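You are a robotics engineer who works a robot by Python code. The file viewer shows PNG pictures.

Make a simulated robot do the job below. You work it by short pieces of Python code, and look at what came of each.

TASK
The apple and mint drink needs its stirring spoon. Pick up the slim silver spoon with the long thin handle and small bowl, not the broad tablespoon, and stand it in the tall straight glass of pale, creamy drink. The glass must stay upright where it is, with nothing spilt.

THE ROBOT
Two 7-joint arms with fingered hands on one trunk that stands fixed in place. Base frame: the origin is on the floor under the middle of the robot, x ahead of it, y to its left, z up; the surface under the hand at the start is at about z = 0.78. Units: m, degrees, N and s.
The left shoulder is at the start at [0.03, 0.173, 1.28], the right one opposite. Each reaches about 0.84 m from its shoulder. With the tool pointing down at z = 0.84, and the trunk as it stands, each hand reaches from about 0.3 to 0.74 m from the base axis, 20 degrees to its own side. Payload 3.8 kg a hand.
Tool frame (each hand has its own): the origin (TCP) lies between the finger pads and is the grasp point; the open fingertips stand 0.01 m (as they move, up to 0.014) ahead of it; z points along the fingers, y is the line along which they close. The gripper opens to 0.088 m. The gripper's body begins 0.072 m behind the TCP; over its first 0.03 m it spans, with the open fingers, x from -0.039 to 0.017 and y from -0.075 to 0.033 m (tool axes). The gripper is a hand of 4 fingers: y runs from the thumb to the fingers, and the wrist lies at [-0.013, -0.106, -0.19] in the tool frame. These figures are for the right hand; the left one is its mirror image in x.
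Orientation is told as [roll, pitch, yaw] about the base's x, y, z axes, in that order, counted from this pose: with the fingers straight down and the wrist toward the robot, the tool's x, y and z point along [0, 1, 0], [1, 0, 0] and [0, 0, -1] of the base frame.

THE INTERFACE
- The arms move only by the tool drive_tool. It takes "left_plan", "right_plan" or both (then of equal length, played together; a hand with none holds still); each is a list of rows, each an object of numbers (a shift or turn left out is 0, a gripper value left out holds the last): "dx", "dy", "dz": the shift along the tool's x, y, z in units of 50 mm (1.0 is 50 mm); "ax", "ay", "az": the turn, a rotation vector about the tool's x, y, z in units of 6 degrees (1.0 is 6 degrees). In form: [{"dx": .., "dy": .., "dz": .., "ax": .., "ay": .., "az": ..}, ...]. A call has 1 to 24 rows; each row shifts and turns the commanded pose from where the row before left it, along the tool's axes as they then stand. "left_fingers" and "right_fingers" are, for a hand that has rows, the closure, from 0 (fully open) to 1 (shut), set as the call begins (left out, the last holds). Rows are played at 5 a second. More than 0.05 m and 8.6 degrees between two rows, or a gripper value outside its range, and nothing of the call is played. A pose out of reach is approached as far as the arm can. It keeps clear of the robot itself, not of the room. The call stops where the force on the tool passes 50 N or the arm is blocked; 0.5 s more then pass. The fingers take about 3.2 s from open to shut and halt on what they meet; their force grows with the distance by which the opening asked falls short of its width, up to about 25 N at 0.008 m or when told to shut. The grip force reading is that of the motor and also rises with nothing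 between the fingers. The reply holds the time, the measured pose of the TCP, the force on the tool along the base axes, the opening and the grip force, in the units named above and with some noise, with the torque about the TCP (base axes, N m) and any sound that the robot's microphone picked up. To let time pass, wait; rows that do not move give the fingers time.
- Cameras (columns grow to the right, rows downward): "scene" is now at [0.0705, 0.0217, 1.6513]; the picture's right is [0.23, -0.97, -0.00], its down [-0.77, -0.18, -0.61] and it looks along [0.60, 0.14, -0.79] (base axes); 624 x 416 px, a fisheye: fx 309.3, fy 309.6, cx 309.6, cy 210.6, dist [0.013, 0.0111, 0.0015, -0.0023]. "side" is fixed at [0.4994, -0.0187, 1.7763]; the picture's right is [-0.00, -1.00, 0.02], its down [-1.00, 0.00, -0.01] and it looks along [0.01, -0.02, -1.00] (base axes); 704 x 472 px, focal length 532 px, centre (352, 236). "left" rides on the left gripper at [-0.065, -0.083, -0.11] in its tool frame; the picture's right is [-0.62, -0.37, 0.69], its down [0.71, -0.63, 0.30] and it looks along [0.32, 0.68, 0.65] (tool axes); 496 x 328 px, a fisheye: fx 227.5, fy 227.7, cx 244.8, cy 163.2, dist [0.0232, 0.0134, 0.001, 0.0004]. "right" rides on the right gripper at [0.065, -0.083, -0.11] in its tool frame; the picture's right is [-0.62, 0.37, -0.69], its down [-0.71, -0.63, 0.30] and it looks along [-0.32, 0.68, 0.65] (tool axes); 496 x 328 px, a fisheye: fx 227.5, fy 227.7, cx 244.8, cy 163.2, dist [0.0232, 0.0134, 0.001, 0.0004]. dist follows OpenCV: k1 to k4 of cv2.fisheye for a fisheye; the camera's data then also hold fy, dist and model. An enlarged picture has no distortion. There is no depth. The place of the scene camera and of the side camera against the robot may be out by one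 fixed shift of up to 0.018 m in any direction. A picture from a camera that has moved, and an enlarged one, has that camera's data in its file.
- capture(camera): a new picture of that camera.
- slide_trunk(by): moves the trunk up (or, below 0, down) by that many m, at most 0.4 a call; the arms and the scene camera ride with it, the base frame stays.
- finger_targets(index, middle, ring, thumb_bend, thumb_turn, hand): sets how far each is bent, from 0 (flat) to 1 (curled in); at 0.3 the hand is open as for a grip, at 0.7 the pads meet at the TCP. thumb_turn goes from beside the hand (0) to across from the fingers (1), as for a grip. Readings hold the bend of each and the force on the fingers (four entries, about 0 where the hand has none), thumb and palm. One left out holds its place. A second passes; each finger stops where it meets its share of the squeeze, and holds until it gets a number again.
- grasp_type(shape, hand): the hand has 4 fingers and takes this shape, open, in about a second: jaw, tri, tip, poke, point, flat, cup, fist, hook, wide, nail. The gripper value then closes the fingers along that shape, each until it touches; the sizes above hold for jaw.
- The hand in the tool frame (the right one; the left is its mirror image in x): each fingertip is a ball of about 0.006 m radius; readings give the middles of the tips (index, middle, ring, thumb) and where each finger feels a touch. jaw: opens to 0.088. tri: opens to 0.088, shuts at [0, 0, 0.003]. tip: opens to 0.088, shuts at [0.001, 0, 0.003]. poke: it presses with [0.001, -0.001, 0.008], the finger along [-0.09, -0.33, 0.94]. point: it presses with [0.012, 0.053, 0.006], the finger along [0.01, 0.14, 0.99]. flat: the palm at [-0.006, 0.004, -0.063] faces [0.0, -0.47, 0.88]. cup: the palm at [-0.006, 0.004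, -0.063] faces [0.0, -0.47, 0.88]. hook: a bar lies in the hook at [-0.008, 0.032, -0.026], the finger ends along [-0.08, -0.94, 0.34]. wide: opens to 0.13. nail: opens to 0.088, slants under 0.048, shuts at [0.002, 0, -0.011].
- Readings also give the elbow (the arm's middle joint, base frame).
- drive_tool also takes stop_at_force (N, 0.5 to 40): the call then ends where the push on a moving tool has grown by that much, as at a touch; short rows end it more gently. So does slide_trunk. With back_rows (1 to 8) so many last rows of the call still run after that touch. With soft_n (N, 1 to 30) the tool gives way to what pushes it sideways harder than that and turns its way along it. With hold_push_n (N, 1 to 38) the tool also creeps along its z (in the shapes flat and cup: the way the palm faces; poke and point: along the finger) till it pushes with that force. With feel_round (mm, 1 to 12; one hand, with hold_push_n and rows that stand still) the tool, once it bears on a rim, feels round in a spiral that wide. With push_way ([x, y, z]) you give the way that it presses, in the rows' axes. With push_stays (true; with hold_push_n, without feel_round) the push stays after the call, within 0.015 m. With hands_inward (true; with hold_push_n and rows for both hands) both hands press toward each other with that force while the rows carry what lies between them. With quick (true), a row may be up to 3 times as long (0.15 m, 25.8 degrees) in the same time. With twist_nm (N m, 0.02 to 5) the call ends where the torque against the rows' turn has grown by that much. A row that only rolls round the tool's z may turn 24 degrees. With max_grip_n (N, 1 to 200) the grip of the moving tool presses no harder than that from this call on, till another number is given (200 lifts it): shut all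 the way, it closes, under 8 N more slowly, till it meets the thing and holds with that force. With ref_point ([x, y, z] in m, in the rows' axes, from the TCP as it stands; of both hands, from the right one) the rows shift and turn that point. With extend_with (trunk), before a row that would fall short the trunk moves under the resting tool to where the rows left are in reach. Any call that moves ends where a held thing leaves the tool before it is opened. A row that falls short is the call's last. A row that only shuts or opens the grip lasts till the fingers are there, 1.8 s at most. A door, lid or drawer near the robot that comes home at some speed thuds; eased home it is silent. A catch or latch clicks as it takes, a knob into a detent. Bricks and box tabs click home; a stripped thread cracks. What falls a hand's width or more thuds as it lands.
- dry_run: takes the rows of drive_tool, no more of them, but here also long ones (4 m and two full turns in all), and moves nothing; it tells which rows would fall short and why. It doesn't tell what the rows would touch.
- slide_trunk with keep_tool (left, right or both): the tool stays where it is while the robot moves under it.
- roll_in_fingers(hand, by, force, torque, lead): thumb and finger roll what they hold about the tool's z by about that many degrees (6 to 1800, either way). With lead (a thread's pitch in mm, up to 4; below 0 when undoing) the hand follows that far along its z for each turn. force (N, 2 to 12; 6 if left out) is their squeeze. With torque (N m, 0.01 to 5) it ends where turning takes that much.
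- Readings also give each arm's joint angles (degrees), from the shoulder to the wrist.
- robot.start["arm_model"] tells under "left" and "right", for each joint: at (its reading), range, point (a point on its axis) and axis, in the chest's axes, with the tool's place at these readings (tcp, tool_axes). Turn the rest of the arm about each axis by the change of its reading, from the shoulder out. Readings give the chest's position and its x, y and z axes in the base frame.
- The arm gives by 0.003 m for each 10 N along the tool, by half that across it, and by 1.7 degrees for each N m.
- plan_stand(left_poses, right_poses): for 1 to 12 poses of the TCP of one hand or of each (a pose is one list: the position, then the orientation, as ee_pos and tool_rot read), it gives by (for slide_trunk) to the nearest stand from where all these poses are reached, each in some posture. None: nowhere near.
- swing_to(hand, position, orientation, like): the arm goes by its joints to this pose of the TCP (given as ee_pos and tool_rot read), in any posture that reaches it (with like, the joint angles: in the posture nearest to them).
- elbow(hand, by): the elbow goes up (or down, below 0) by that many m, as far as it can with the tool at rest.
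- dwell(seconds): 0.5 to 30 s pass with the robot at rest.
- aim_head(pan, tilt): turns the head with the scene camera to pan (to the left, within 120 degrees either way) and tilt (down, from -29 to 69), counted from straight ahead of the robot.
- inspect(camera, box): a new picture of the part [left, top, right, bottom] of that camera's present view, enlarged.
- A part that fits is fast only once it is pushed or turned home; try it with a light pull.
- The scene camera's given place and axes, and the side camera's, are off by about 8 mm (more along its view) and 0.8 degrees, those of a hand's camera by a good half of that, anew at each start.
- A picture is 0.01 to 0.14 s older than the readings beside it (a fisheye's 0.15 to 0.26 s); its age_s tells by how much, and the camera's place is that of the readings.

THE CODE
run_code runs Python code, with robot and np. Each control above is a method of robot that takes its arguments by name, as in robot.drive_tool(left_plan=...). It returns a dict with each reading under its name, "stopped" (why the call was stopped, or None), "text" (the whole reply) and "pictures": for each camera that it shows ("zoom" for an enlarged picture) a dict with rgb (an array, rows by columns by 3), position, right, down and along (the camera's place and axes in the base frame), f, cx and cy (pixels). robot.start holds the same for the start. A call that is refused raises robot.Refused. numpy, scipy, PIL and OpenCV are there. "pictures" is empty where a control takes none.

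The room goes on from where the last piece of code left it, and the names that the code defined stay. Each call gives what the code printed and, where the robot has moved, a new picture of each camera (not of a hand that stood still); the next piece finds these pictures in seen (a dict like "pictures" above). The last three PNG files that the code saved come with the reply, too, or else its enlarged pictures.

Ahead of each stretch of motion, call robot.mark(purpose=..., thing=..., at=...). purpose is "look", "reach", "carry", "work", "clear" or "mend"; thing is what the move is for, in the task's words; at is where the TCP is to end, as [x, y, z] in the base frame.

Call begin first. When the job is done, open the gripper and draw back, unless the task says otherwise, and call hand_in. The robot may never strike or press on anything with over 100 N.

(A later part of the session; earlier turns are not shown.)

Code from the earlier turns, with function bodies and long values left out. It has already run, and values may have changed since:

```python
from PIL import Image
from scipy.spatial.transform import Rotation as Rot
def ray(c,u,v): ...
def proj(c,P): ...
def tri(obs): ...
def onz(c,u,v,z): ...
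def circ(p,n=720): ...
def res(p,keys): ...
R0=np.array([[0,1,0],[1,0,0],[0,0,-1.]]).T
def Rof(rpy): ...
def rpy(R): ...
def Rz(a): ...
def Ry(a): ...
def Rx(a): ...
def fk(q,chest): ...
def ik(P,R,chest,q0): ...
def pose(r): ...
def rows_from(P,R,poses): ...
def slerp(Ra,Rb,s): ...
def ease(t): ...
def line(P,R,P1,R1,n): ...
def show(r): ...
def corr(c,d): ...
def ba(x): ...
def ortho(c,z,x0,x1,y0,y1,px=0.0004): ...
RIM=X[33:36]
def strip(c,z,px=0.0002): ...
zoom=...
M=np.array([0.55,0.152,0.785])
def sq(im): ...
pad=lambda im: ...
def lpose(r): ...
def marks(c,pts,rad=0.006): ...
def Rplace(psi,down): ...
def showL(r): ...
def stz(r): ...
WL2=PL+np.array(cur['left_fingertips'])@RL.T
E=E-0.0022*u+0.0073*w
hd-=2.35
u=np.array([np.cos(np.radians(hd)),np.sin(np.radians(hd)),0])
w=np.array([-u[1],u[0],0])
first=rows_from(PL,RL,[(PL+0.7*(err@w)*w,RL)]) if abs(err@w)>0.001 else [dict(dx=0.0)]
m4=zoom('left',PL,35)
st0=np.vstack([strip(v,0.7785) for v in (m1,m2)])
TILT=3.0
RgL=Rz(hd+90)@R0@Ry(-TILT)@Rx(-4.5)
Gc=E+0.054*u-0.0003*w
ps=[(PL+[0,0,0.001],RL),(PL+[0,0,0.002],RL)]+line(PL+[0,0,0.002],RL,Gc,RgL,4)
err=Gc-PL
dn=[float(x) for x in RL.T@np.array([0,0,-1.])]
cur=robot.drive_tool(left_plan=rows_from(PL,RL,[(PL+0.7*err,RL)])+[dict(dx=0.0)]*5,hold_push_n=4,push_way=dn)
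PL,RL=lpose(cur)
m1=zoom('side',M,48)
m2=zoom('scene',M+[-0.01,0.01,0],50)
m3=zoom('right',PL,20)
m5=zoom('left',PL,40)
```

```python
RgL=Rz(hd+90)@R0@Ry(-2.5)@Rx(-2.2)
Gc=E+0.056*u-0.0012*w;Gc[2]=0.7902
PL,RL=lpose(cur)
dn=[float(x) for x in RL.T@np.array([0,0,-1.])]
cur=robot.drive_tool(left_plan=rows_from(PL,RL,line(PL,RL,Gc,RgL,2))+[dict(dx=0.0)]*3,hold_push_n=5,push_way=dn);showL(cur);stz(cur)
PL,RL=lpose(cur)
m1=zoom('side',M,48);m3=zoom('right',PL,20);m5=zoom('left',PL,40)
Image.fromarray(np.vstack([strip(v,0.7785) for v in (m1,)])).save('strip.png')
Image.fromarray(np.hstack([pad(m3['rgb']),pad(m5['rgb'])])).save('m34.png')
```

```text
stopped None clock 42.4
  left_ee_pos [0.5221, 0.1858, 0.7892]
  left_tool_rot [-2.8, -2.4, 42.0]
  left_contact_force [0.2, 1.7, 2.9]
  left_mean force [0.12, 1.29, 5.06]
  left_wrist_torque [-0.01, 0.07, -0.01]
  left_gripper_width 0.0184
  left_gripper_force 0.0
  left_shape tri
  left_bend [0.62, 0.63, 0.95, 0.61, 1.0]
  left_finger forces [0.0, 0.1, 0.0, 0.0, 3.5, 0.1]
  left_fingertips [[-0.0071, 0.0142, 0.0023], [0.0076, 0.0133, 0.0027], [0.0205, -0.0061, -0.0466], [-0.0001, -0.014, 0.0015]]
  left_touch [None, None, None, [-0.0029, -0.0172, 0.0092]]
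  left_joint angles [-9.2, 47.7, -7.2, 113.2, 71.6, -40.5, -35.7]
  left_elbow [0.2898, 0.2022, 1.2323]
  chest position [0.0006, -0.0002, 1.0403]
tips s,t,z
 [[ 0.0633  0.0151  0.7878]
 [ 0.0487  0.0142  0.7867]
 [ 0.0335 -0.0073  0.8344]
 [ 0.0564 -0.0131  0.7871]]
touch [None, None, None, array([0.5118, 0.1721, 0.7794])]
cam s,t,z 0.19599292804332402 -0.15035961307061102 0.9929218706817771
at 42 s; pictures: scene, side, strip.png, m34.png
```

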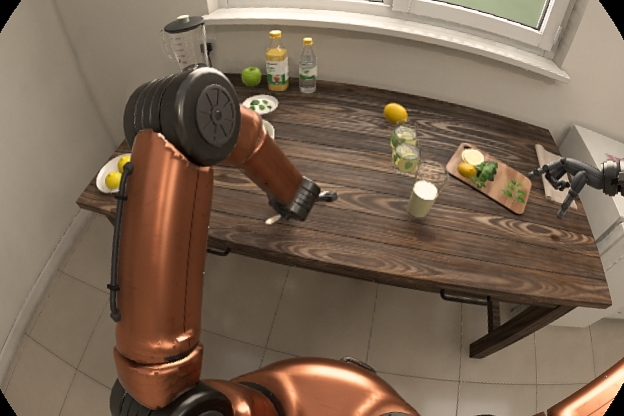

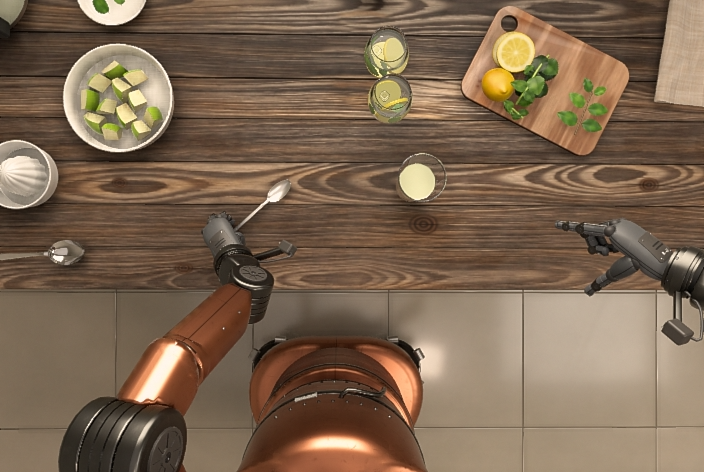

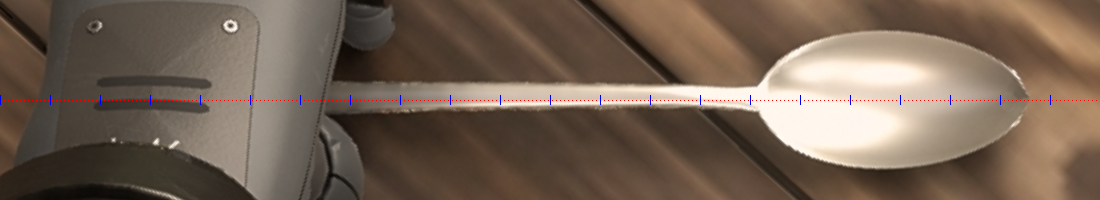

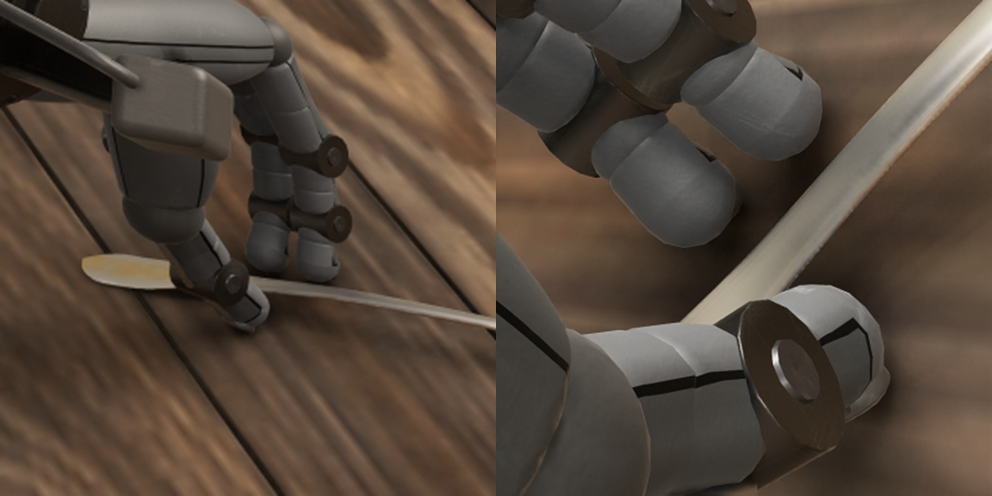

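```python
PL,RL=lpose(cur)
cur=robot.drive_tool(left_plan=rows_from(PL,RL,[(PL-0.0015*w,RL)])+[dict(dx=0.0)]*6,left_fingers=0.95,max_grip_n=5);showL(cur);stz(cur)
PL,RL=lpose(cur)
m1=zoom('side',M,48);m3=zoom('right',PL+0.03*u,32);m5=zoom('left',PL,35)
Image.fromarray(np.vstack([strip(v,0.7785) for v in (m1,)])).save('strip.png')
Image.fromarray(np.hstack([pad(m3['rgb']),pad(m5['rgb'])])).save('m34.png')
```

```text
stopped None clock 44.3
  left_ee_pos [0.5207, 0.1831, 0.7909]
  left_tool_rot [-2.8, -2.4, 42.0]
  left_contact_force [-0.5, -0.2, 3.5]
  left_mean force [-0.81, -0.3, 3.99]
  left_wrist_torque [-0.04, 0.04, -0.01]
  left_gripper_width 0.0053
  left_gripper_force 4.7
  left_shape tri
  left_bend [0.69, 0.69, 1.0, 0.66, 1.0]
  left_finger forces [2.0, 2.1, 0.1, 0.0, 6.4, 0.0]
  left_fingertips [[-0.0066, 0.007, 0.0034], [0.0074, 0.0077, 0.0027], [0.0213, -0.0043, -0.0524], [-0.0003, -0.0104, 0.0015]]
  left_touch [[-0.0067, 0.0017, 0.0028], [0.0061, 0.0028, 0.0037], None, [-0.0003, -0.0082, 0.0046]]
  left_joint angles [-9.4, 47.7, -7.1, 113.3, 71.7, -40.6, -35.6]
  left_elbow [0.2917, 0.2032, 1.2321]
  chest position [0.0005, -0.0003, 1.0403]
tips s,t,z
 [[ 0.064   0.0051  0.7881]
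 [ 0.05    0.0058  0.7882]
 [ 0.0334 -0.0086  0.842 ]
 [ 0.0577 -0.0123  0.789 ]]
touch [array([0.5266, 0.1792, 0.7885]), array([0.5189, 0.1895, 0.787 ]), None, array([0.5151, 0.1774, 0.786 ])]
cam s,t,z 0.19599292804332402 -0.15035961307061102 0.9929218706817771
at 44 s; pictures: scene, left, side, strip.png, m34.png
```

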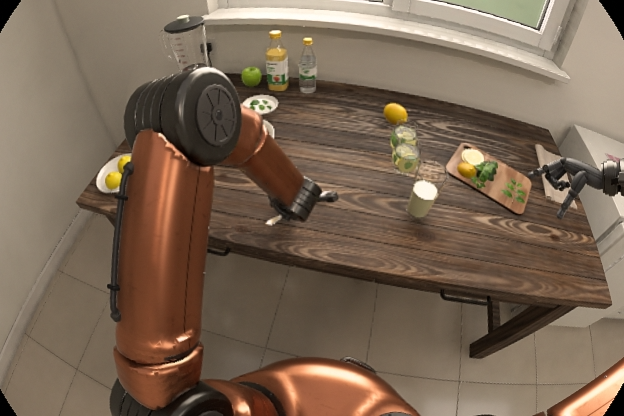

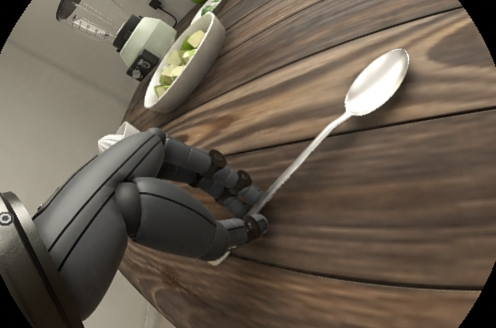

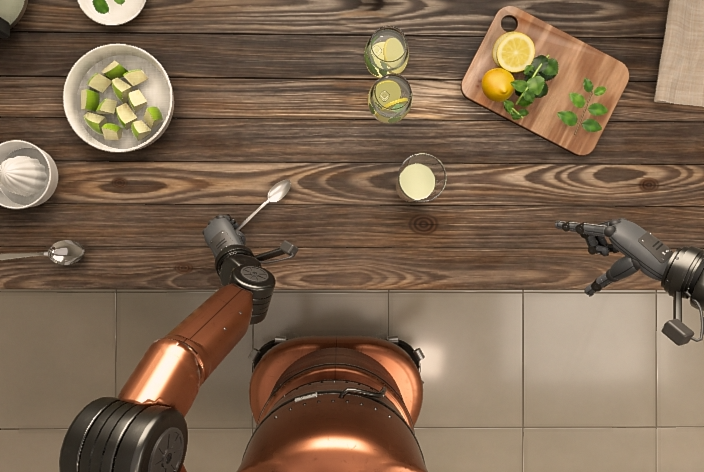

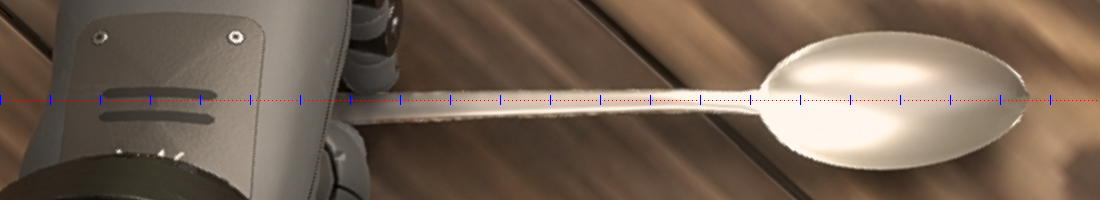

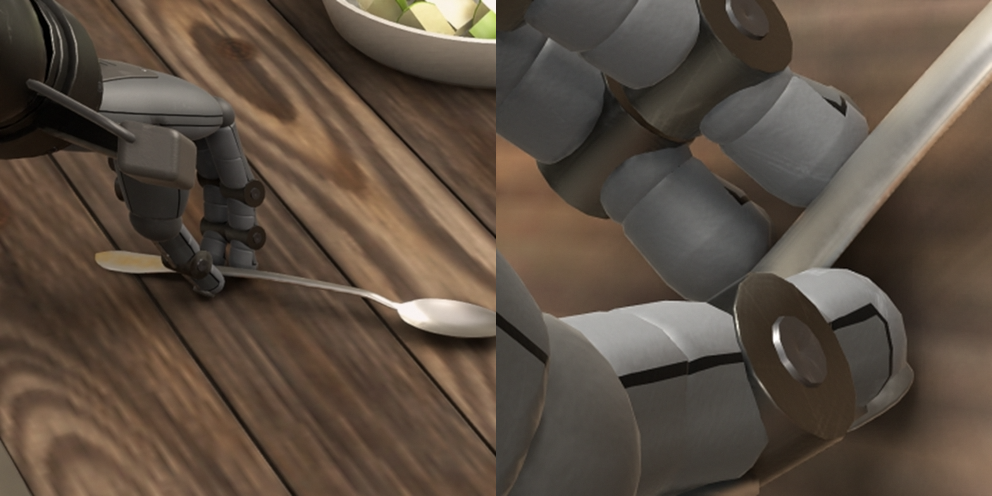

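```python
robot.mark(purpose='carry',thing='slim silver spoon',at=[float(RIM[0]),float(RIM[1]),0.95])
PL,RL=lpose(cur)
cur=robot.drive_tool(left_plan=rows_from(PL,RL,[(PL+[0,0,h],RL) for h in (0.002,0.005,0.01,0.016,0.022)]));showL(cur);stz(cur)
PL,RL=lpose(cur)
m1=zoom('side',M,48);m3=zoom('right',PL+0.04*u,36);m5=zoom('left',PL,35)
Image.fromarray(np.vstack([strip(v,0.7785) for v in (m1,)])).save('strip.png')
Image.fromarray(np.hstack([pad(m3['rgb']),pad(m5['rgb'])])).save('m34.png')
```

```text
stopped stopped in row 5 (left hand): the held thing left the tool; the commanded pose is now the measured one clock 45.6
  left_ee_pos [0.5185, 0.1842, 0.8095]
  left_tool_rot [-2.8, -2.4, 42.0]
  left_contact_force [-0.2, 0.6, 0.5]
  left_wrist_torque [0.03, -0.01, 0.03]
  left_gripper_width 0.0038
  left_gripper_force 0.1
  left_shape tri
  left_bend [0.67, 0.68, 0.95, 0.68, 1.0]
  left_finger forces [0.0, 0.1, 0.0, 0.0, 0.1, 0.1]
  left_fingertips [[-0.008, 0.008, 0.0043], [0.0073, 0.0084, 0.0036], [0.0198, -0.0061, -0.0475], [-0.0001, -0.0089, 0.0034]]
  left_joint angles [-10.4, 44.7, -7.1, 114.3, 74.7, -40.5, -38.8]
  left_elbow [0.2814, 0.2031, 1.2463]
  chest position [0.0007, -0.0002, 1.0403]
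tips s,t,z
 [[ 0.0631  0.0053  0.8059]
 [ 0.0478  0.0056  0.8059]
 [ 0.0329 -0.011   0.8557]
 [ 0.0553 -0.0117  0.8057]]
touch []
cam s,t,z 0.19599292804332402 -0.15035961307061102 0.9929218706817771
at 46 s; pictures: scene, left, side, strip.png, m34.png
```

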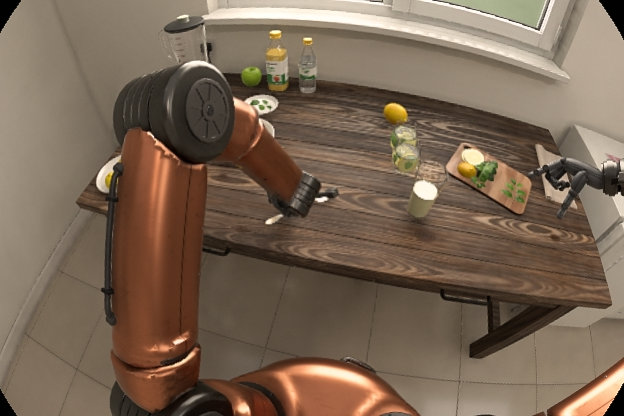

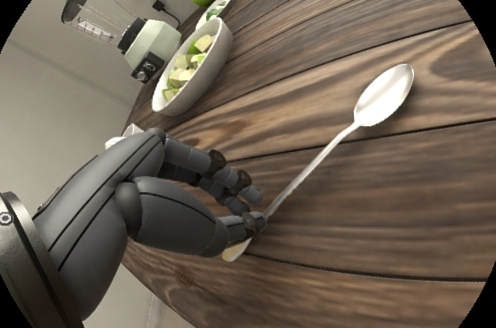

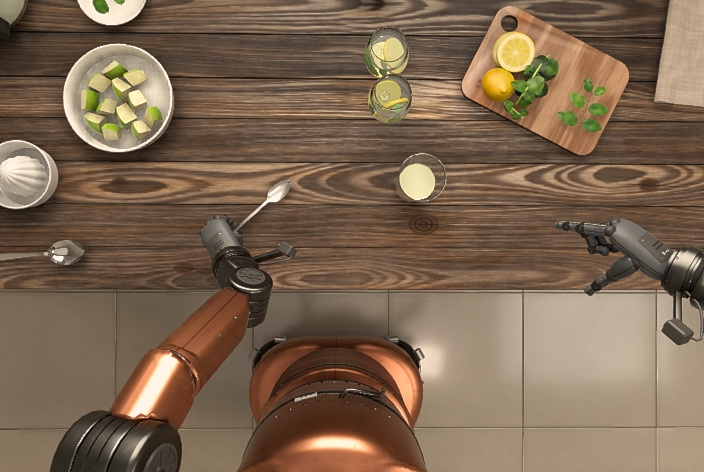

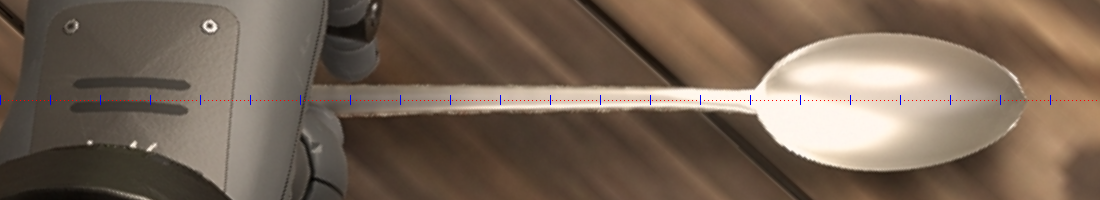

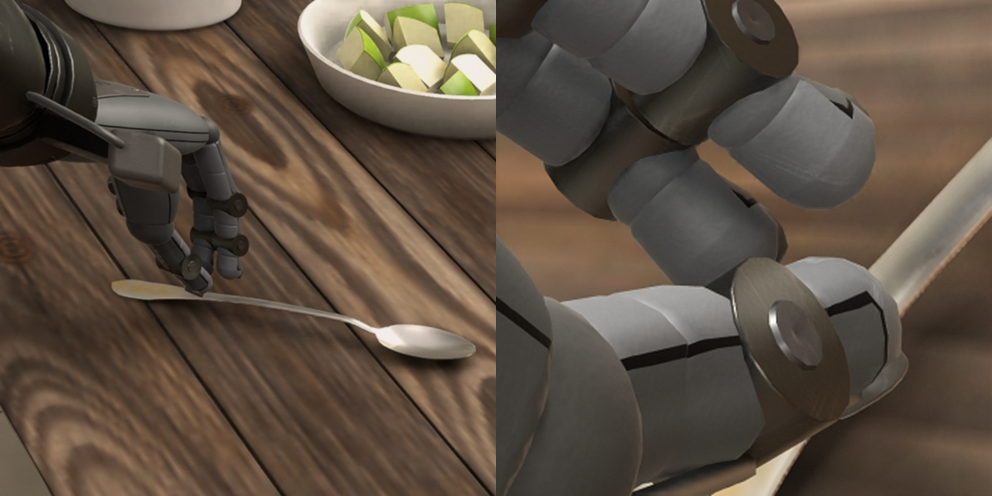

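```python
E=E-0.0007*u-0.001*w
RgL=Rz(hd+90)@R0@Rx(-3.0)
Gs=E+0.041*u;Gs[2]=0.7870
Gc=Gs-RgL@np.array([-0.0023,-0.0032,-0.0108])
robot.mark(purpose='mend',thing='slim silver spoon',at=[float(x) for x in Gc])
cur=robot.grasp_type(shape='nail',hand='left')
PL,RL=lpose(cur)
n=13
ps=[(PL+(Gc+[0,0,0.003]-PL)*np.array([ease(t),ease(t),t**2.5]),slerp(RL,RgL,ease(t))) for t in np.arange(1,n+1)/n]
cur=robot.drive_tool(left_plan=rows_from(PL,RL,ps),left_fingers=0.77,max_grip_n=25);showL(cur);stz(cur);print(Gc)
PL,RL=lpose(cur)
m1=zoom('side',M,48);m2=zoom('scene',M+[-0.01,0.01,0],50);m3=zoom('right',PL+[0,0,0.01],20);m5=zoom('left',PL+[0,0,0.01],40)
Image.fromarray(np.vstack([strip(v,0.7785) for v in (m1,m2)])).save('strip.png')
Image.fromarray(np.hstack([pad(m3['rgb']),pad(m5['rgb'])])).save('m34.png')
```

```text
stopped None clock 49.7
  left_ee_pos [0.5119, 0.1999, 0.779]
  left_tool_rot [0.0, -3.0, 41.8]
  left_contact_force [-0.7, -0.2, 0.6]
  left_wrist_torque [0.0, -0.03, 0.0]
  left_gripper_width 0.0202
  left_gripper_force 0.1
  left_shape nail
  left_bend [0.71, 0.93, 0.95, 0.5, 1.0]
  left_finger forces [0.0, 0.0, 0.0, 0.1, 0.0, 0.1]
  left_fingertips [[-0.0017, 0.0163, -0.0103], [0.0068, -0.003, -0.0402], [0.0198, -0.0061, -0.0475], [-0.0025, -0.017, -0.0109]]
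  left_joint angles [-8.9, 48.7, -8.6, 114.4, 69.8, -41.6, -35.0]
  left_elbow [0.2921, 0.2033, 1.2265]
  chest position [0.0008, -0.0002, 1.0403]
tips s,t,z
 [[ 0.0413  0.0194  0.7901]
 [ 0.0328 -0.0015  0.819 ]
 [ 0.0198 -0.005   0.8261]
 [ 0.0421 -0.0139  0.789 ]]
touch []
[0.5114 0.2006 0.7764]
cam s,t,z 0.19669292804332403 -0.14935961307061105 0.9929218706817771
cam s,t,z -0.12049646889790176 -0.43826487690430177 0.6167038322342833
at 50 s; pictures: scene, left, side, strip.png, m34.png
```

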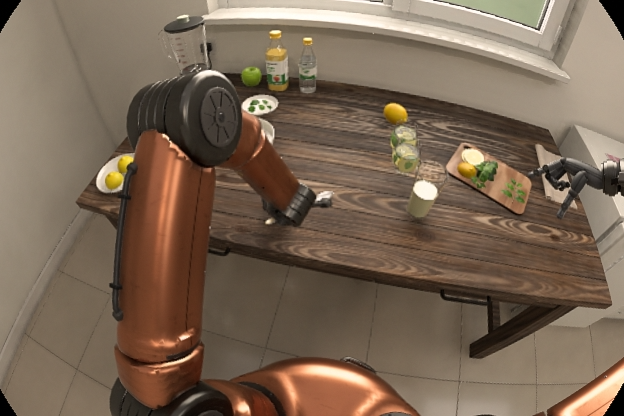

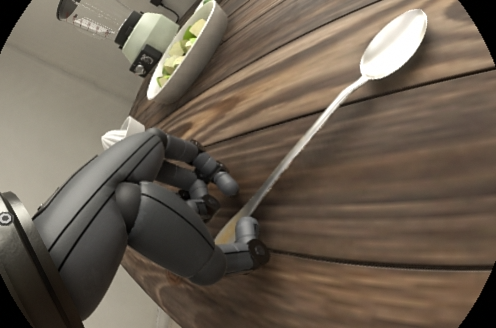

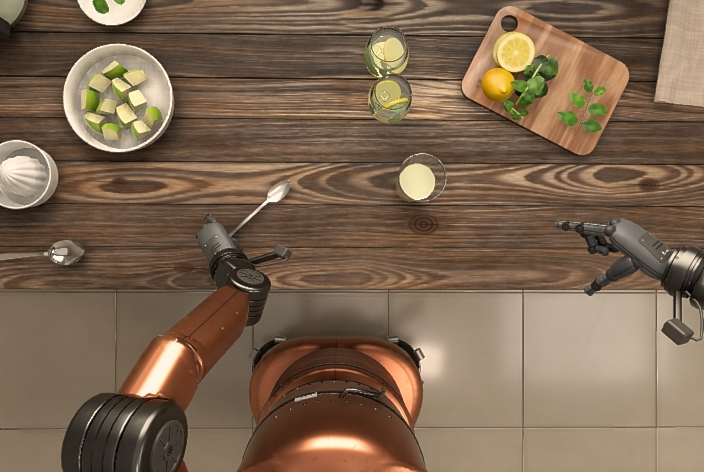

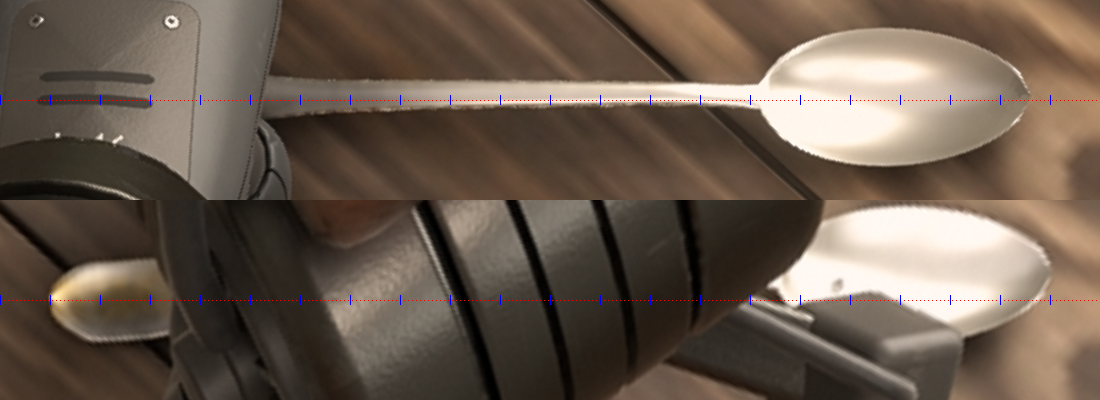

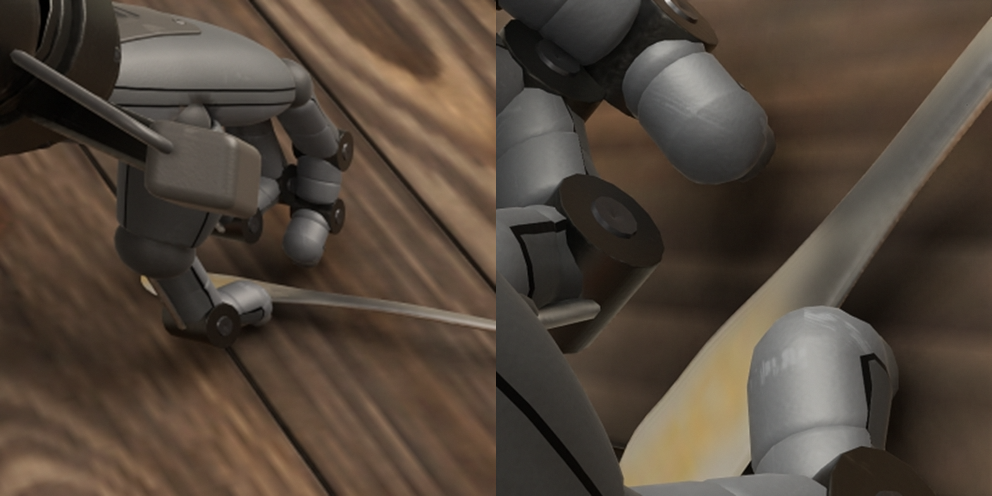

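```python
PL,RL=lpose(cur)
dn=[float(x) for x in RL.T@np.array([0,0,-1.])]
cur=robot.drive_tool(left_plan=rows_from(PL,RL,[(PL+[0,0,-0.002],RL)])+[dict(dx=0.0)]*5,hold_push_n=3.5,push_way=dn);showL(cur);stz(cur)
PL,RL=lpose(cur)
m3=zoom('right',PL+[0,0,0.01],20);m5=zoom('left',PL+[0,0,0.01],40)
Image.fromarray(np.hstack([pad(m3['rgb']),pad(m5['rgb'])])).save('m34.png')
```

```text
stopped None clock 51.2
  left_ee_pos [0.5109, 0.2008, 0.7748]
  left_tool_rot [-0.2, -3.0, 41.8]
  left_contact_force [-0.8, -0.6, 3.9]
  left_mean force [-0.93, -0.44, 3.11]
  left_wrist_torque [-0.06, 0.07, -0.02]
  left_gripper_width 0.02
  left_gripper_force 0.1
  left_shape nail
  left_bend [0.71, 0.93, 0.95, 0.5, 1.0]
  left_finger forces [0.1, 0.1, 0.0, 0.1, 4.0, 0.0]
  left_fingertips [[-0.0017, 0.0163, -0.0103], [0.0068, -0.003, -0.0402], [0.0198, -0.0061, -0.0475], [-0.0013, -0.0155, -0.0116]]
  left_touch [None, None, None, [-0.0011, -0.0167, -0.005]]
  left_joint angles [-8.7, 49.3, -8.6, 114.1, 69.2, -41.5, -34.4]
  left_elbow [0.2939, 0.2009, 1.2222]
  chest position [0.0005, -0.0004, 1.0403]
tips s,t,z
 [[ 0.0399  0.0192  0.7859]
 [ 0.0313 -0.0016  0.8148]
 [ 0.0183 -0.0051  0.8218]
 [ 0.0395 -0.0126  0.7856]]
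touch [None, None, None, array([0.499 , 0.1887, 0.7789])]
at 51 s; pictures: scene, left, side, m34.png
```

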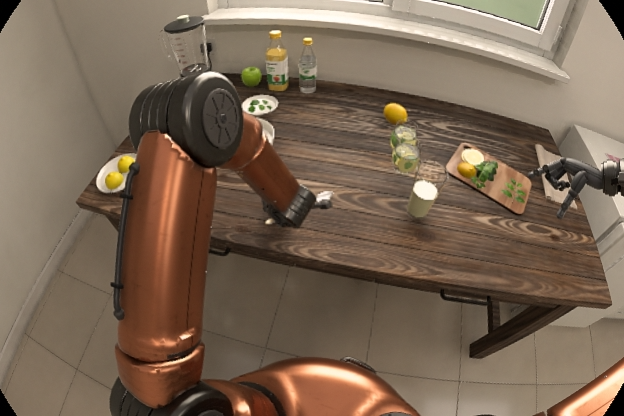

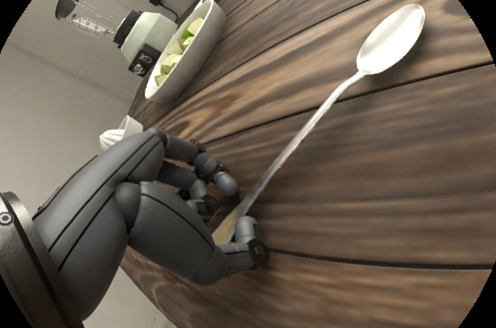

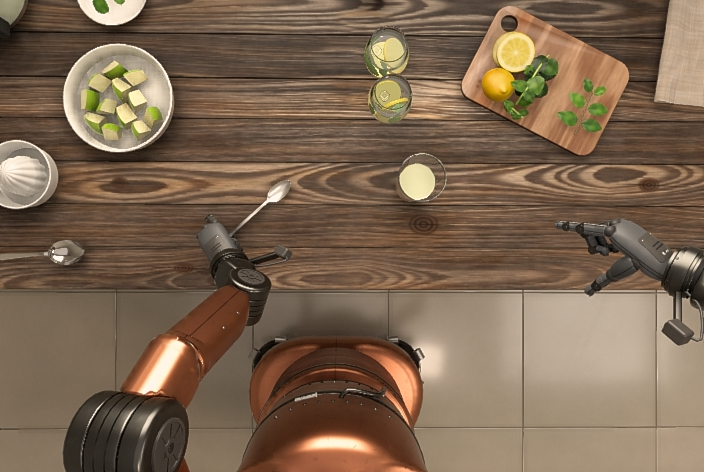

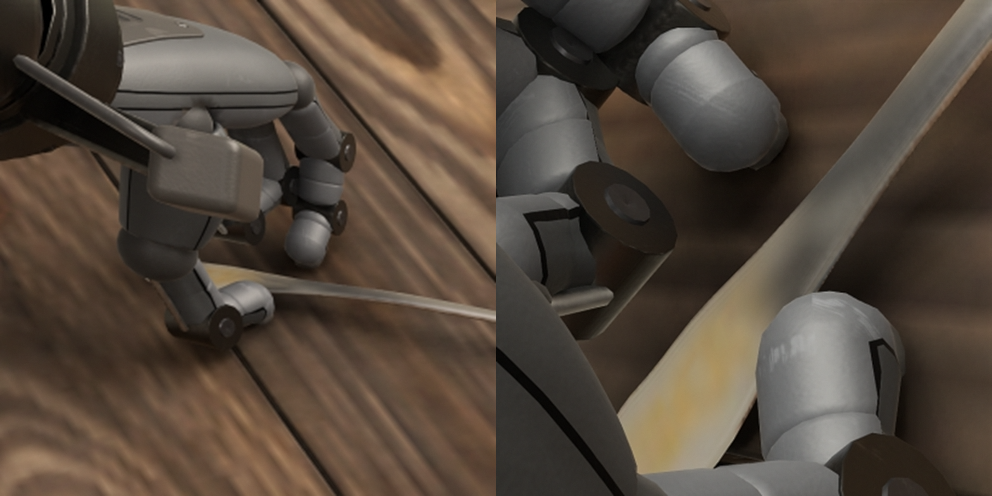

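```python
cur=robot.drive_tool(left_plan=[dict(dx=0.0)]*3,left_fingers=1.0,max_grip_n=6,hold_push_n=3,push_way=dn);showL(cur);stz(cur)
PL,RL=lpose(cur)
m1=zoom('side',M,48);m3=zoom('right',PL+[0,0,0.01]+0.03*u,32);m5=zoom('left',PL+[0,0,0.01],35)
Image.fromarray(np.vstack([strip(v,0.7785) for v in (m1,)])).save('strip.png')
Image.fromarray(np.hstack([pad(m3['rgb']),pad(m5['rgb'])])).save('m34.png')
```

```text
stopped None clock 53.2
  left_ee_pos [0.5119, 0.2, 0.7746]
  left_tool_rot [-0.1, -3.0, 41.8]
  left_contact_force [-1.0, 0.4, 4.2]
  left_mean force [-0.14, 0.22, 3.47]
  left_wrist_torque [0.0, 0.03, 0.03]
  left_gripper_width 0.0057
  left_gripper_force 5.7
  left_shape nail
  left_bend [0.75, 1.0, 1.0, 0.5, 1.0]
  left_finger forces [6.1, 0.0, 0.1, 0.0, 5.4, 0.0]
  left_fingertips [[-0.0031, 0.0061, -0.0112], [0.0079, -0.0032, -0.0479], [0.021, -0.0044, -0.0541], [-0.0021, -0.0123, -0.012]]
  left_touch [[-0.0033, 0.0021, -0.0099], None, None, [-0.0031, -0.0074, -0.01]]
  left_joint angles [-8.7, 49.4, -8.6, 114.0, 69.1, -41.6, -34.3]
  left_elbow [0.2939, 0.2009, 1.2222]
  chest position [0.0006, -0.0003, 1.0403]
tips s,t,z
 [[ 0.0426  0.0092  0.7861]
 [ 0.0315 -0.002   0.8223]
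 [ 0.0184 -0.0035  0.8284]
 [ 0.0416 -0.0092  0.7859]]
touch [array([0.5153, 0.1986, 0.7846]), None, None, array([0.5081, 0.1924, 0.7842])]
cam s,t,z 0.19669292804332403 -0.14935961307061105 0.9929218706817771
at 53 s; pictures: scene, left, side, strip.png, m34.png
```

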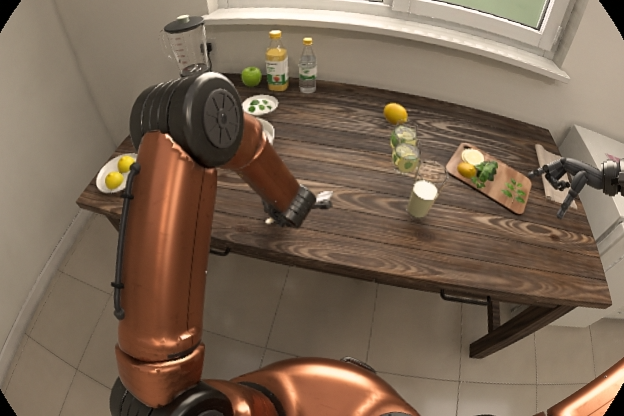

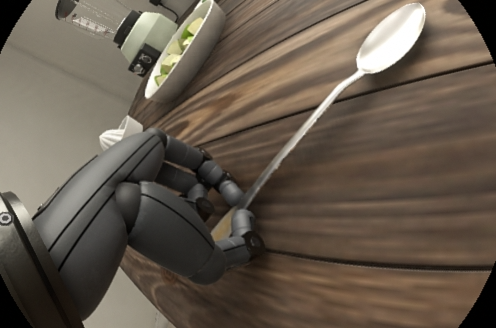

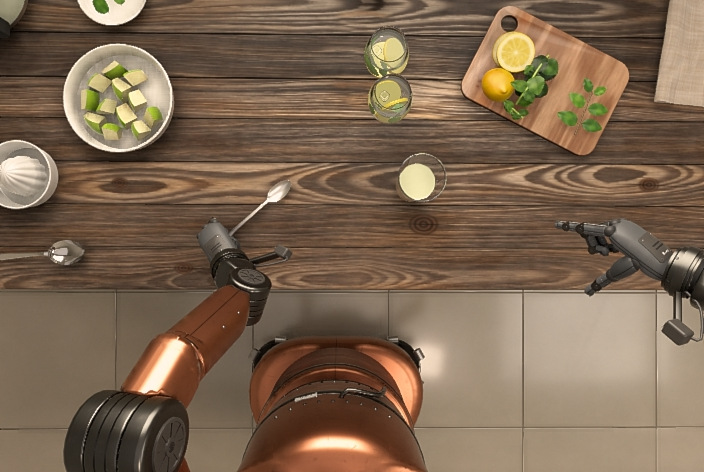

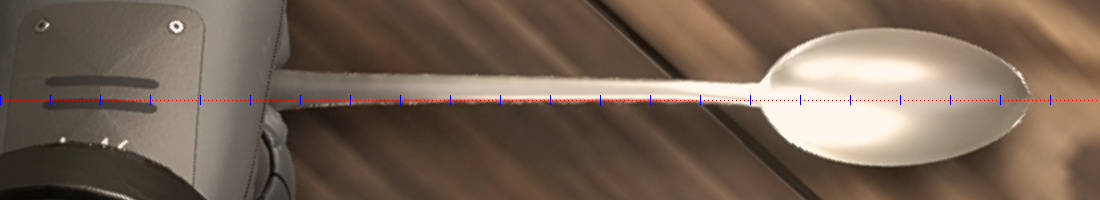

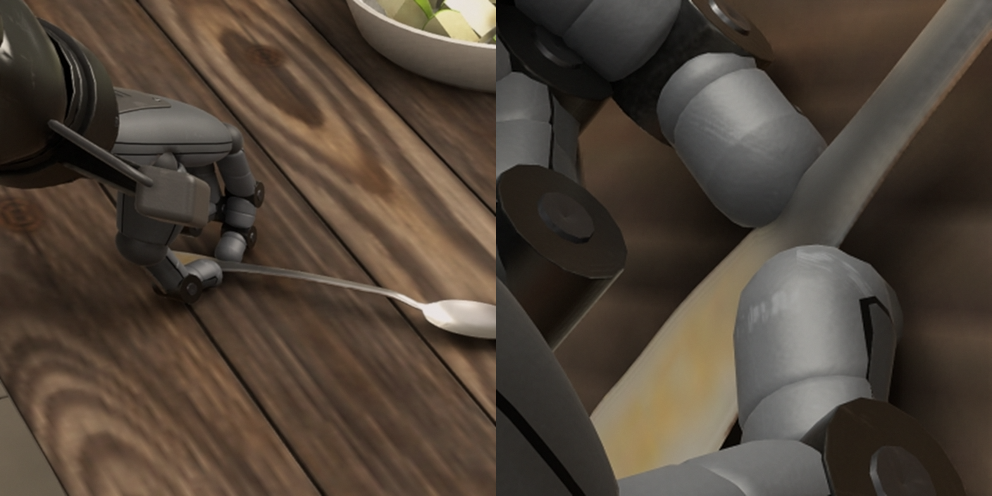

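```python
robot.mark(purpose='carry',thing='slim silver spoon',at=[float(RIM[0]),float(RIM[1]),0.95])
PL,RL=lpose(cur);R_grasp=RL.copy();P_grasp=PL.copy()
piv=E+0.168*u;piv[2]=0.779
def Rw(a): return Rot.from_rotvec(w*np.radians(a)).as_matrix()
ps=[(piv+Rw(a)@(PL-piv)+[0,0,0.001],Rw(a)@RL) for a in (1,2.7,5,7.5,10)]
cur=robot.drive_tool(left_plan=rows_from(PL,RL,ps));showL(cur);stz(cur)
PL,RL=lpose(cur)
m1=zoom('side',M,48);m3=zoom('right',PL+[0,0,0.0]+0.05*u,38);m5=zoom('left',PL+[0,0,0.01],35)
Image.fromarray(np.vstack([strip(v,0.7785) for v in (m1,)])).save('strip.png')
Image.fromarray(np.hstack([pad(m3['rgb']),pad(m5['rgb'])])).save('m34.png')
```

```text
stopped None clock 54.6
  left_ee_pos [0.5131, 0.1995, 0.7966]
  left_tool_rot [10.0, -2.9, 41.2]
  left_contact_force [-0.5, 1.3, 0.6]
  left_wrist_torque [-0.06, -0.08, 0.0]
  left_gripper_width 0.003
  left_gripper_force 4.9
  left_shape nail
  left_bend [0.75, 1.0, 1.0, 0.5, 1.0]
  left_finger forces [6.3, 0.0, 0.1, 0.1, 7.4, 0.0]
  left_fingertips [[-0.0026, 0.0049, -0.0111], [0.0079, -0.0015, -0.0474], [0.0206, -0.0045, -0.0542], [-0.0016, -0.0113, -0.0118]]
  left_touch [[-0.0025, 0.0009, -0.0061], None, None, [-0.0013, -0.0069, -0.0068]]
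  left_joint angles [-12.9, 49.4, -8.9, 108.7, 86.9, -46.8, -54.9]
  left_elbow [0.2911, 0.186, 1.2314]
  chest position [0.0008, -0.0004, 1.0403]
tips s,t,z
 [[ 0.0452  0.0086  0.8073]
 [ 0.0411  0.0003  0.8445]
 [ 0.0297 -0.003   0.8533]
 [ 0.0442 -0.0077  0.8074]]
touch [array([0.5159, 0.1973, 0.8022]), None, None, array([0.5093, 0.1929, 0.8027])]
cam s,t,z 0.19669292804332403 -0.14935961307061105 0.9929218706817771
at 55 s; pictures: scene, left, side, strip.png, m34.png
```

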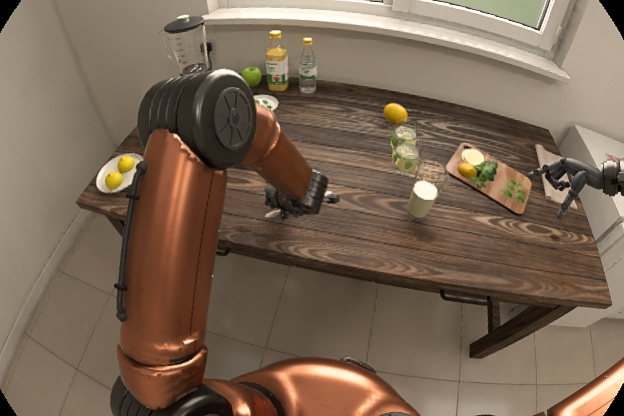

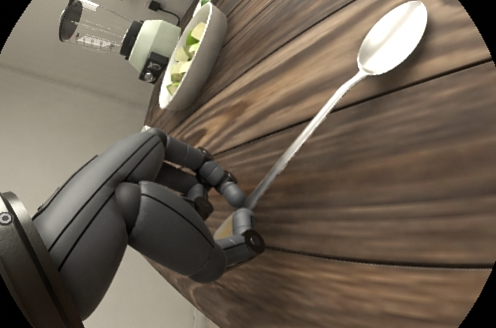

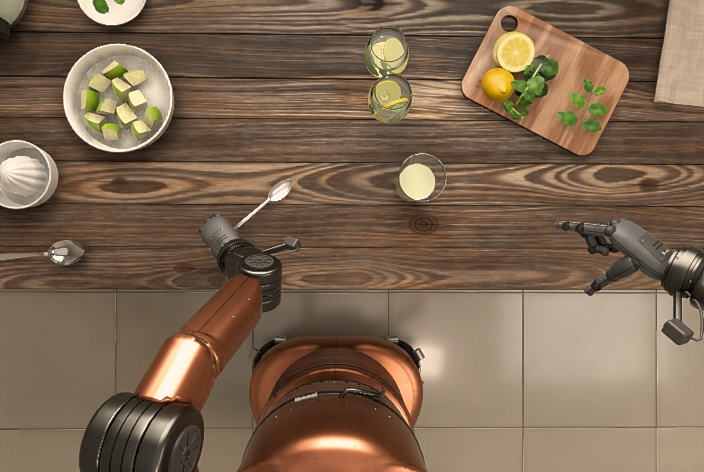

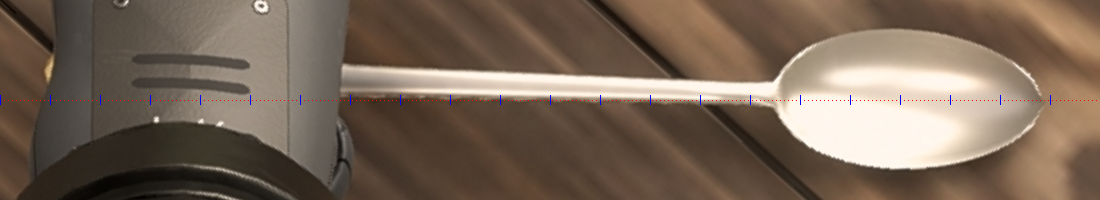

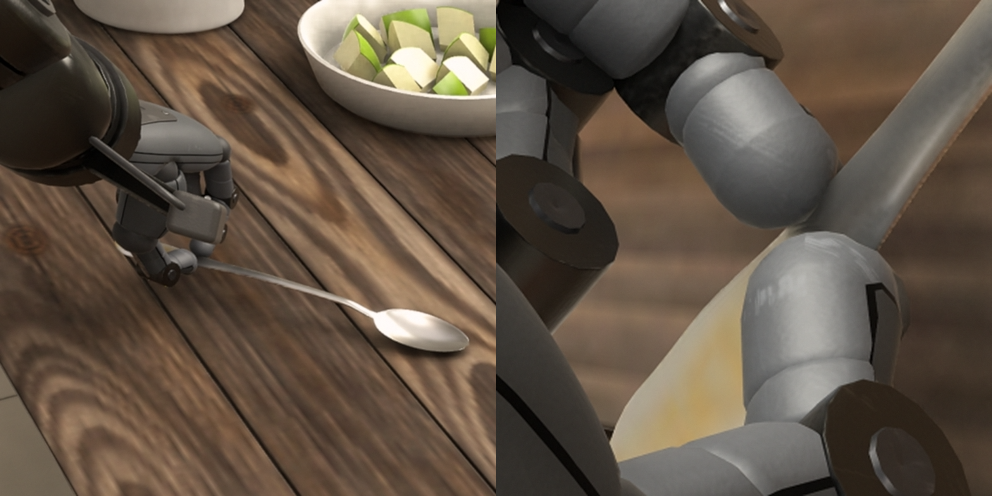

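```python
pinL=np.array([-0.002,-0.003,-0.0062])
prof=np.array([[0.163,0],[0.172,0.0006],[0.18,0.0023],[0.19,0.0053],[0.196,0.0085]])
def hgt(a): a=np.radians(a);return np.max((prof[:,0]-0.042)*np.sin(a)+(0.0055-prof[:,1])*np.cos(a))
def hor(a): a=np.radians(a);return 0.154*np.cos(a)+0.003*np.sin(a)
PL,RL=lpose(cur);Pp=PL+RL@pinL;a0=8.5
zb0=Pp[2]-hgt(a0);tipxy=Pp[:2]+hor(a0)*u[:2];print(zb0,tipxy)
DY=-105
def up(s_):
    a=a0+(90-a0)*s_;ah=10+(82-10)*s_;dy=DY*s_
    uu=Rz(dy)@u
    mar=np.interp(a,[0,55,75,80,85,90],[0,0,0.002,0.0045,0.009,0.016])
    pp=np.r_[tipxy-hor(a)*uu[:2],zb0+hgt(a)+mar]
    r_=Rz(dy)@Rw(ah)@R_grasp
    return pp-r_@pinL,r_
q=np.array(cur['left_joint angles']);ch=np.array(cur['chest position'])
ss=[ease(t) for t in np.arange(1,25)/24]
for s_ in ss:
    p_,r_=up(s_);q,er=ik(p_,r_,ch,q);pt=fk(q,ch)[2]
    print(round(s_,2),p_.round(3),q.round(),round(er,1),pt[3].round(2),pt[5].round(3),(p_+r_@[-0.065,-0.083,-0.11]).round(3))
print(robot.dry_run(left_plan=rows_from(PL,RL,[up(s_) for s_ in ss]))['text'])
```

```text
0.7781379571191334 [0.6144 0.0812]
0.02 [0.519 0.203 0.801] [-13.  49.  -9. 108.  87. -46. -58.] 0.0 [0.29 0.19 1.23] [0.445 0.111 0.984] [0.504 0.081 0.891]
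0.05 [0.526 0.207 0.806] [-12.  49.  -9. 107.  87. -46. -63.] 0.0 [0.29 0.19 1.23] [0.451 0.114 0.988] [0.506 0.084 0.893]
0.08 [0.534 0.211 0.812] [-12.  49. -10. 105.  87. -46. -69.] 0.0 [0.29 0.19 1.23] [0.458 0.116 0.993] [0.509 0.086 0.896]
0.12 [0.544 0.215 0.82 ] [-12.  49. -10. 103.  87. -46. -74.] 0.0 [0.29 0.19 1.23] [0.465 0.118 0.998] [0.513 0.088 0.899]
0.16 [0.555 0.217 0.828] [-12.  49. -10. 101.  87. -45. -80.] 0.0 [0.29 0.19 1.23] [0.473 0.118 1.004] [0.516 0.09  0.902]
0.2 [0.567 0.218 0.836] [-13.  49. -10.  99.  86. -45. -86.] 0.0 [0.29 0.19 1.23] [0.481 0.117 1.009] [0.52  0.091 0.905]
0.25 [0.579 0.218 0.845] [-13.  50. -10.  98.  85. -45. -92.] 0.0 [0.29 0.18 1.23] [0.488 0.115 1.014] [0.523 0.091 0.908]
0.3 [0.592 0.216 0.855] [-14.  50. -11.  96.  84. -44. -97.] 0.0 [0.29 0.18 1.23] [0.494 0.111 1.019] [0.526 0.091 0.911]
0.35 [0.605 0.211 0.864] [ -15.   50.  -11.   94.   82.  -44. -101.] 0.0 [0.29 0.18 1.23] [0.499 0.106 1.022] [0.528 0.09  0.913]
0.4 [0.617 0.205 0.873] [ -16.   51.  -12.   93.   79.  -43. -105.] 0.0 [0.29 0.17 1.23] [0.502 0.1   1.025] [0.529 0.088 0.915]
0.45 [0.628 0.197 0.882] [ -17.   51.  -12.   93.   75.  -42. -107.] 0.0 [0.29 0.17 1.23] [0.503 0.094 1.027] [0.529 0.087 0.916]
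0.5 [0.638 0.187 0.89 ] [ -18.   51.  -13.   93.   70.  -42. -108.] 0.0 [0.29 0.16 1.23] [0.501 0.087 1.027] [0.528 0.085 0.917]
0.55 [0.645 0.176 0.898] [ -19.   52.  -13.   94.   65.  -41. -108.] 0.0 [0.29 0.16 1.23] [0.498 0.082 1.027] [0.526 0.083 0.917]
0.6 [0.651 0.164 0.905] [ -20.   51.  -13.   95.   58.  -41. -107.] 0.0 [0.29 0.15 1.23] [0.492 0.077 1.025] [0.523 0.082 0.916]
0.65 [0.654 0.152 0.912] [ -20.   51.  -13.   97.   51.  -42. -106.] 0.0 [0.29 0.15 1.24] [0.484 0.073 1.022] [0.519 0.082 0.914]
0.7 [0.655 0.14  0.917] [ -20.   51.  -12.   99.   43.  -44. -104.] 0.0 [0.29 0.15 1.24] [0.476 0.071 1.019] [0.515 0.083 0.913]
0.75 [0.655 0.129 0.922] [ -20.   50.  -12.  101.   35.  -46. -102.] 0.0 [0.29 0.15 1.24] [0.466 0.071 1.014] [0.51  0.084 0.91 ]
0.8 [0.652 0.118 0.926] [ -20.   50.  -11.  104.   28.  -48. -100.] 0.0 [0.29 0.16 1.24] [0.456 0.073 1.009] [0.505 0.086 0.907]
0.84 [0.649 0.109 0.93 ] [-19.  49. -11. 106.  21. -51. -99.] 0.0 [0.28 0.16 1.24] [0.446 0.076 1.004] [0.5   0.09  0.905]
0.88 [0.644 0.101 0.934] [-18.  49. -10. 109.  15. -53. -98.] 0.0 [0.28 0.16 1.24] [0.437 0.081 0.999] [0.495 0.094 0.902]
0.92 [0.639 0.095 0.938] [-18.  48. -10. 111.   9. -56. -97.] 0.0 [0.28 0.17 1.24] [0.429 0.086 0.996] [0.491 0.098 0.901]
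0.95 [0.634 0.089 0.942] [-17.  48. -10. 113.   4. -58. -96.] 0.0 [0.28 0.17 1.25] [0.422 0.093 0.992] [0.488 0.102 0.9  ]
0.98 [0.629 0.085 0.946] [-17.  47. -11. 115.  -0. -60. -96.] 0.0 [0.28 0.18 1.25] [0.416 0.099 0.99 ] [0.485 0.106 0.9  ]
1.0 [0.624 0.082 0.949] [-16.  47. -11. 116.  -4. -62. -95.] 0.0 [0.28 0.18 1.25] [0.411 0.104 0.988] [0.483 0.11  0.9  ]
every row is in reach
left fingertips at the last pose, as now bent (base frame): [[0.615, 0.073, 0.949], [0.58, 0.065, 0.964], [0.575, 0.066, 0.979], [0.608, 0.087, 0.95]]
at 55 s; pictures: scene, side
```

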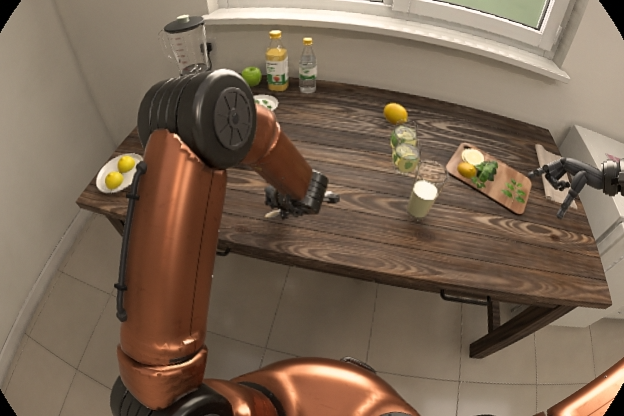

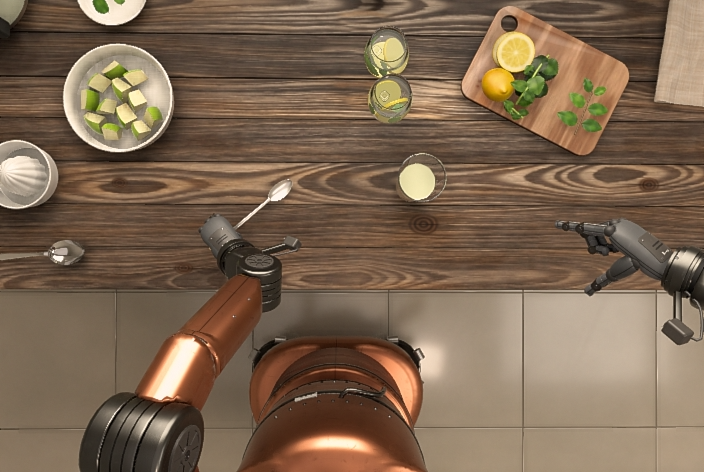

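```python
cur=robot.drive_tool(left_plan=rows_from(PL,RL,[up(0.58*ease(t)) for t in np.arange(1,16)/15]));showL(cur)
PL,RL=lpose(cur);Pp=PL+RL@pinL;print(Pp,up(0.58)[0])
Mm=0.5*(Pp+np.r_[tipxy,0.779])
m3=zoom('right',Mm,50);m5=zoom('left',Pp,35);m2=zoom('scene',Mm,45)
```

```text
stopped None clock 57.8
  left_ee_pos [0.6493, 0.1697, 0.9016]
  left_tool_rot [51.9, -1.9, -21.4]
  left_contact_force [-0.3, -0.6, -0.3]
  left_wrist_torque [0.03, 0.02, 0.03]
  left_gripper_width 0.001
  left_gripper_force 4.9
  left_shape nail
  left_bend [0.75, 0.99, 1.0, 0.5, 1.0]
  left_finger forces [6.2, 0.1, 0.0, 0.0, 8.9, 0.0]
  left_fingertips [[-0.0038, 0.0048, -0.01], [0.0068, -0.0027, -0.0464], [0.0209, -0.0041, -0.0531], [-0.0017, -0.0092, -0.0124]]
  left_touch [[-0.0021, 0.0013, -0.0056], None, None, [-0.0043, -0.0065, -0.0073]]
  left_joint angles [-19.7, 51.3, -13.3, 94.4, 61.2, -41.3, -107.9]
  left_elbow [0.2884, 0.1546, 1.2323]
  chest position [0.0009, -0.0002, 1.0403]
[0.6442 0.1651 0.9038] [0.6487 0.1699 0.9017]
at 58 s; pictures: scene, left, side, 249_zoom.png, 251_zoom.png, 253_zoom.png
```

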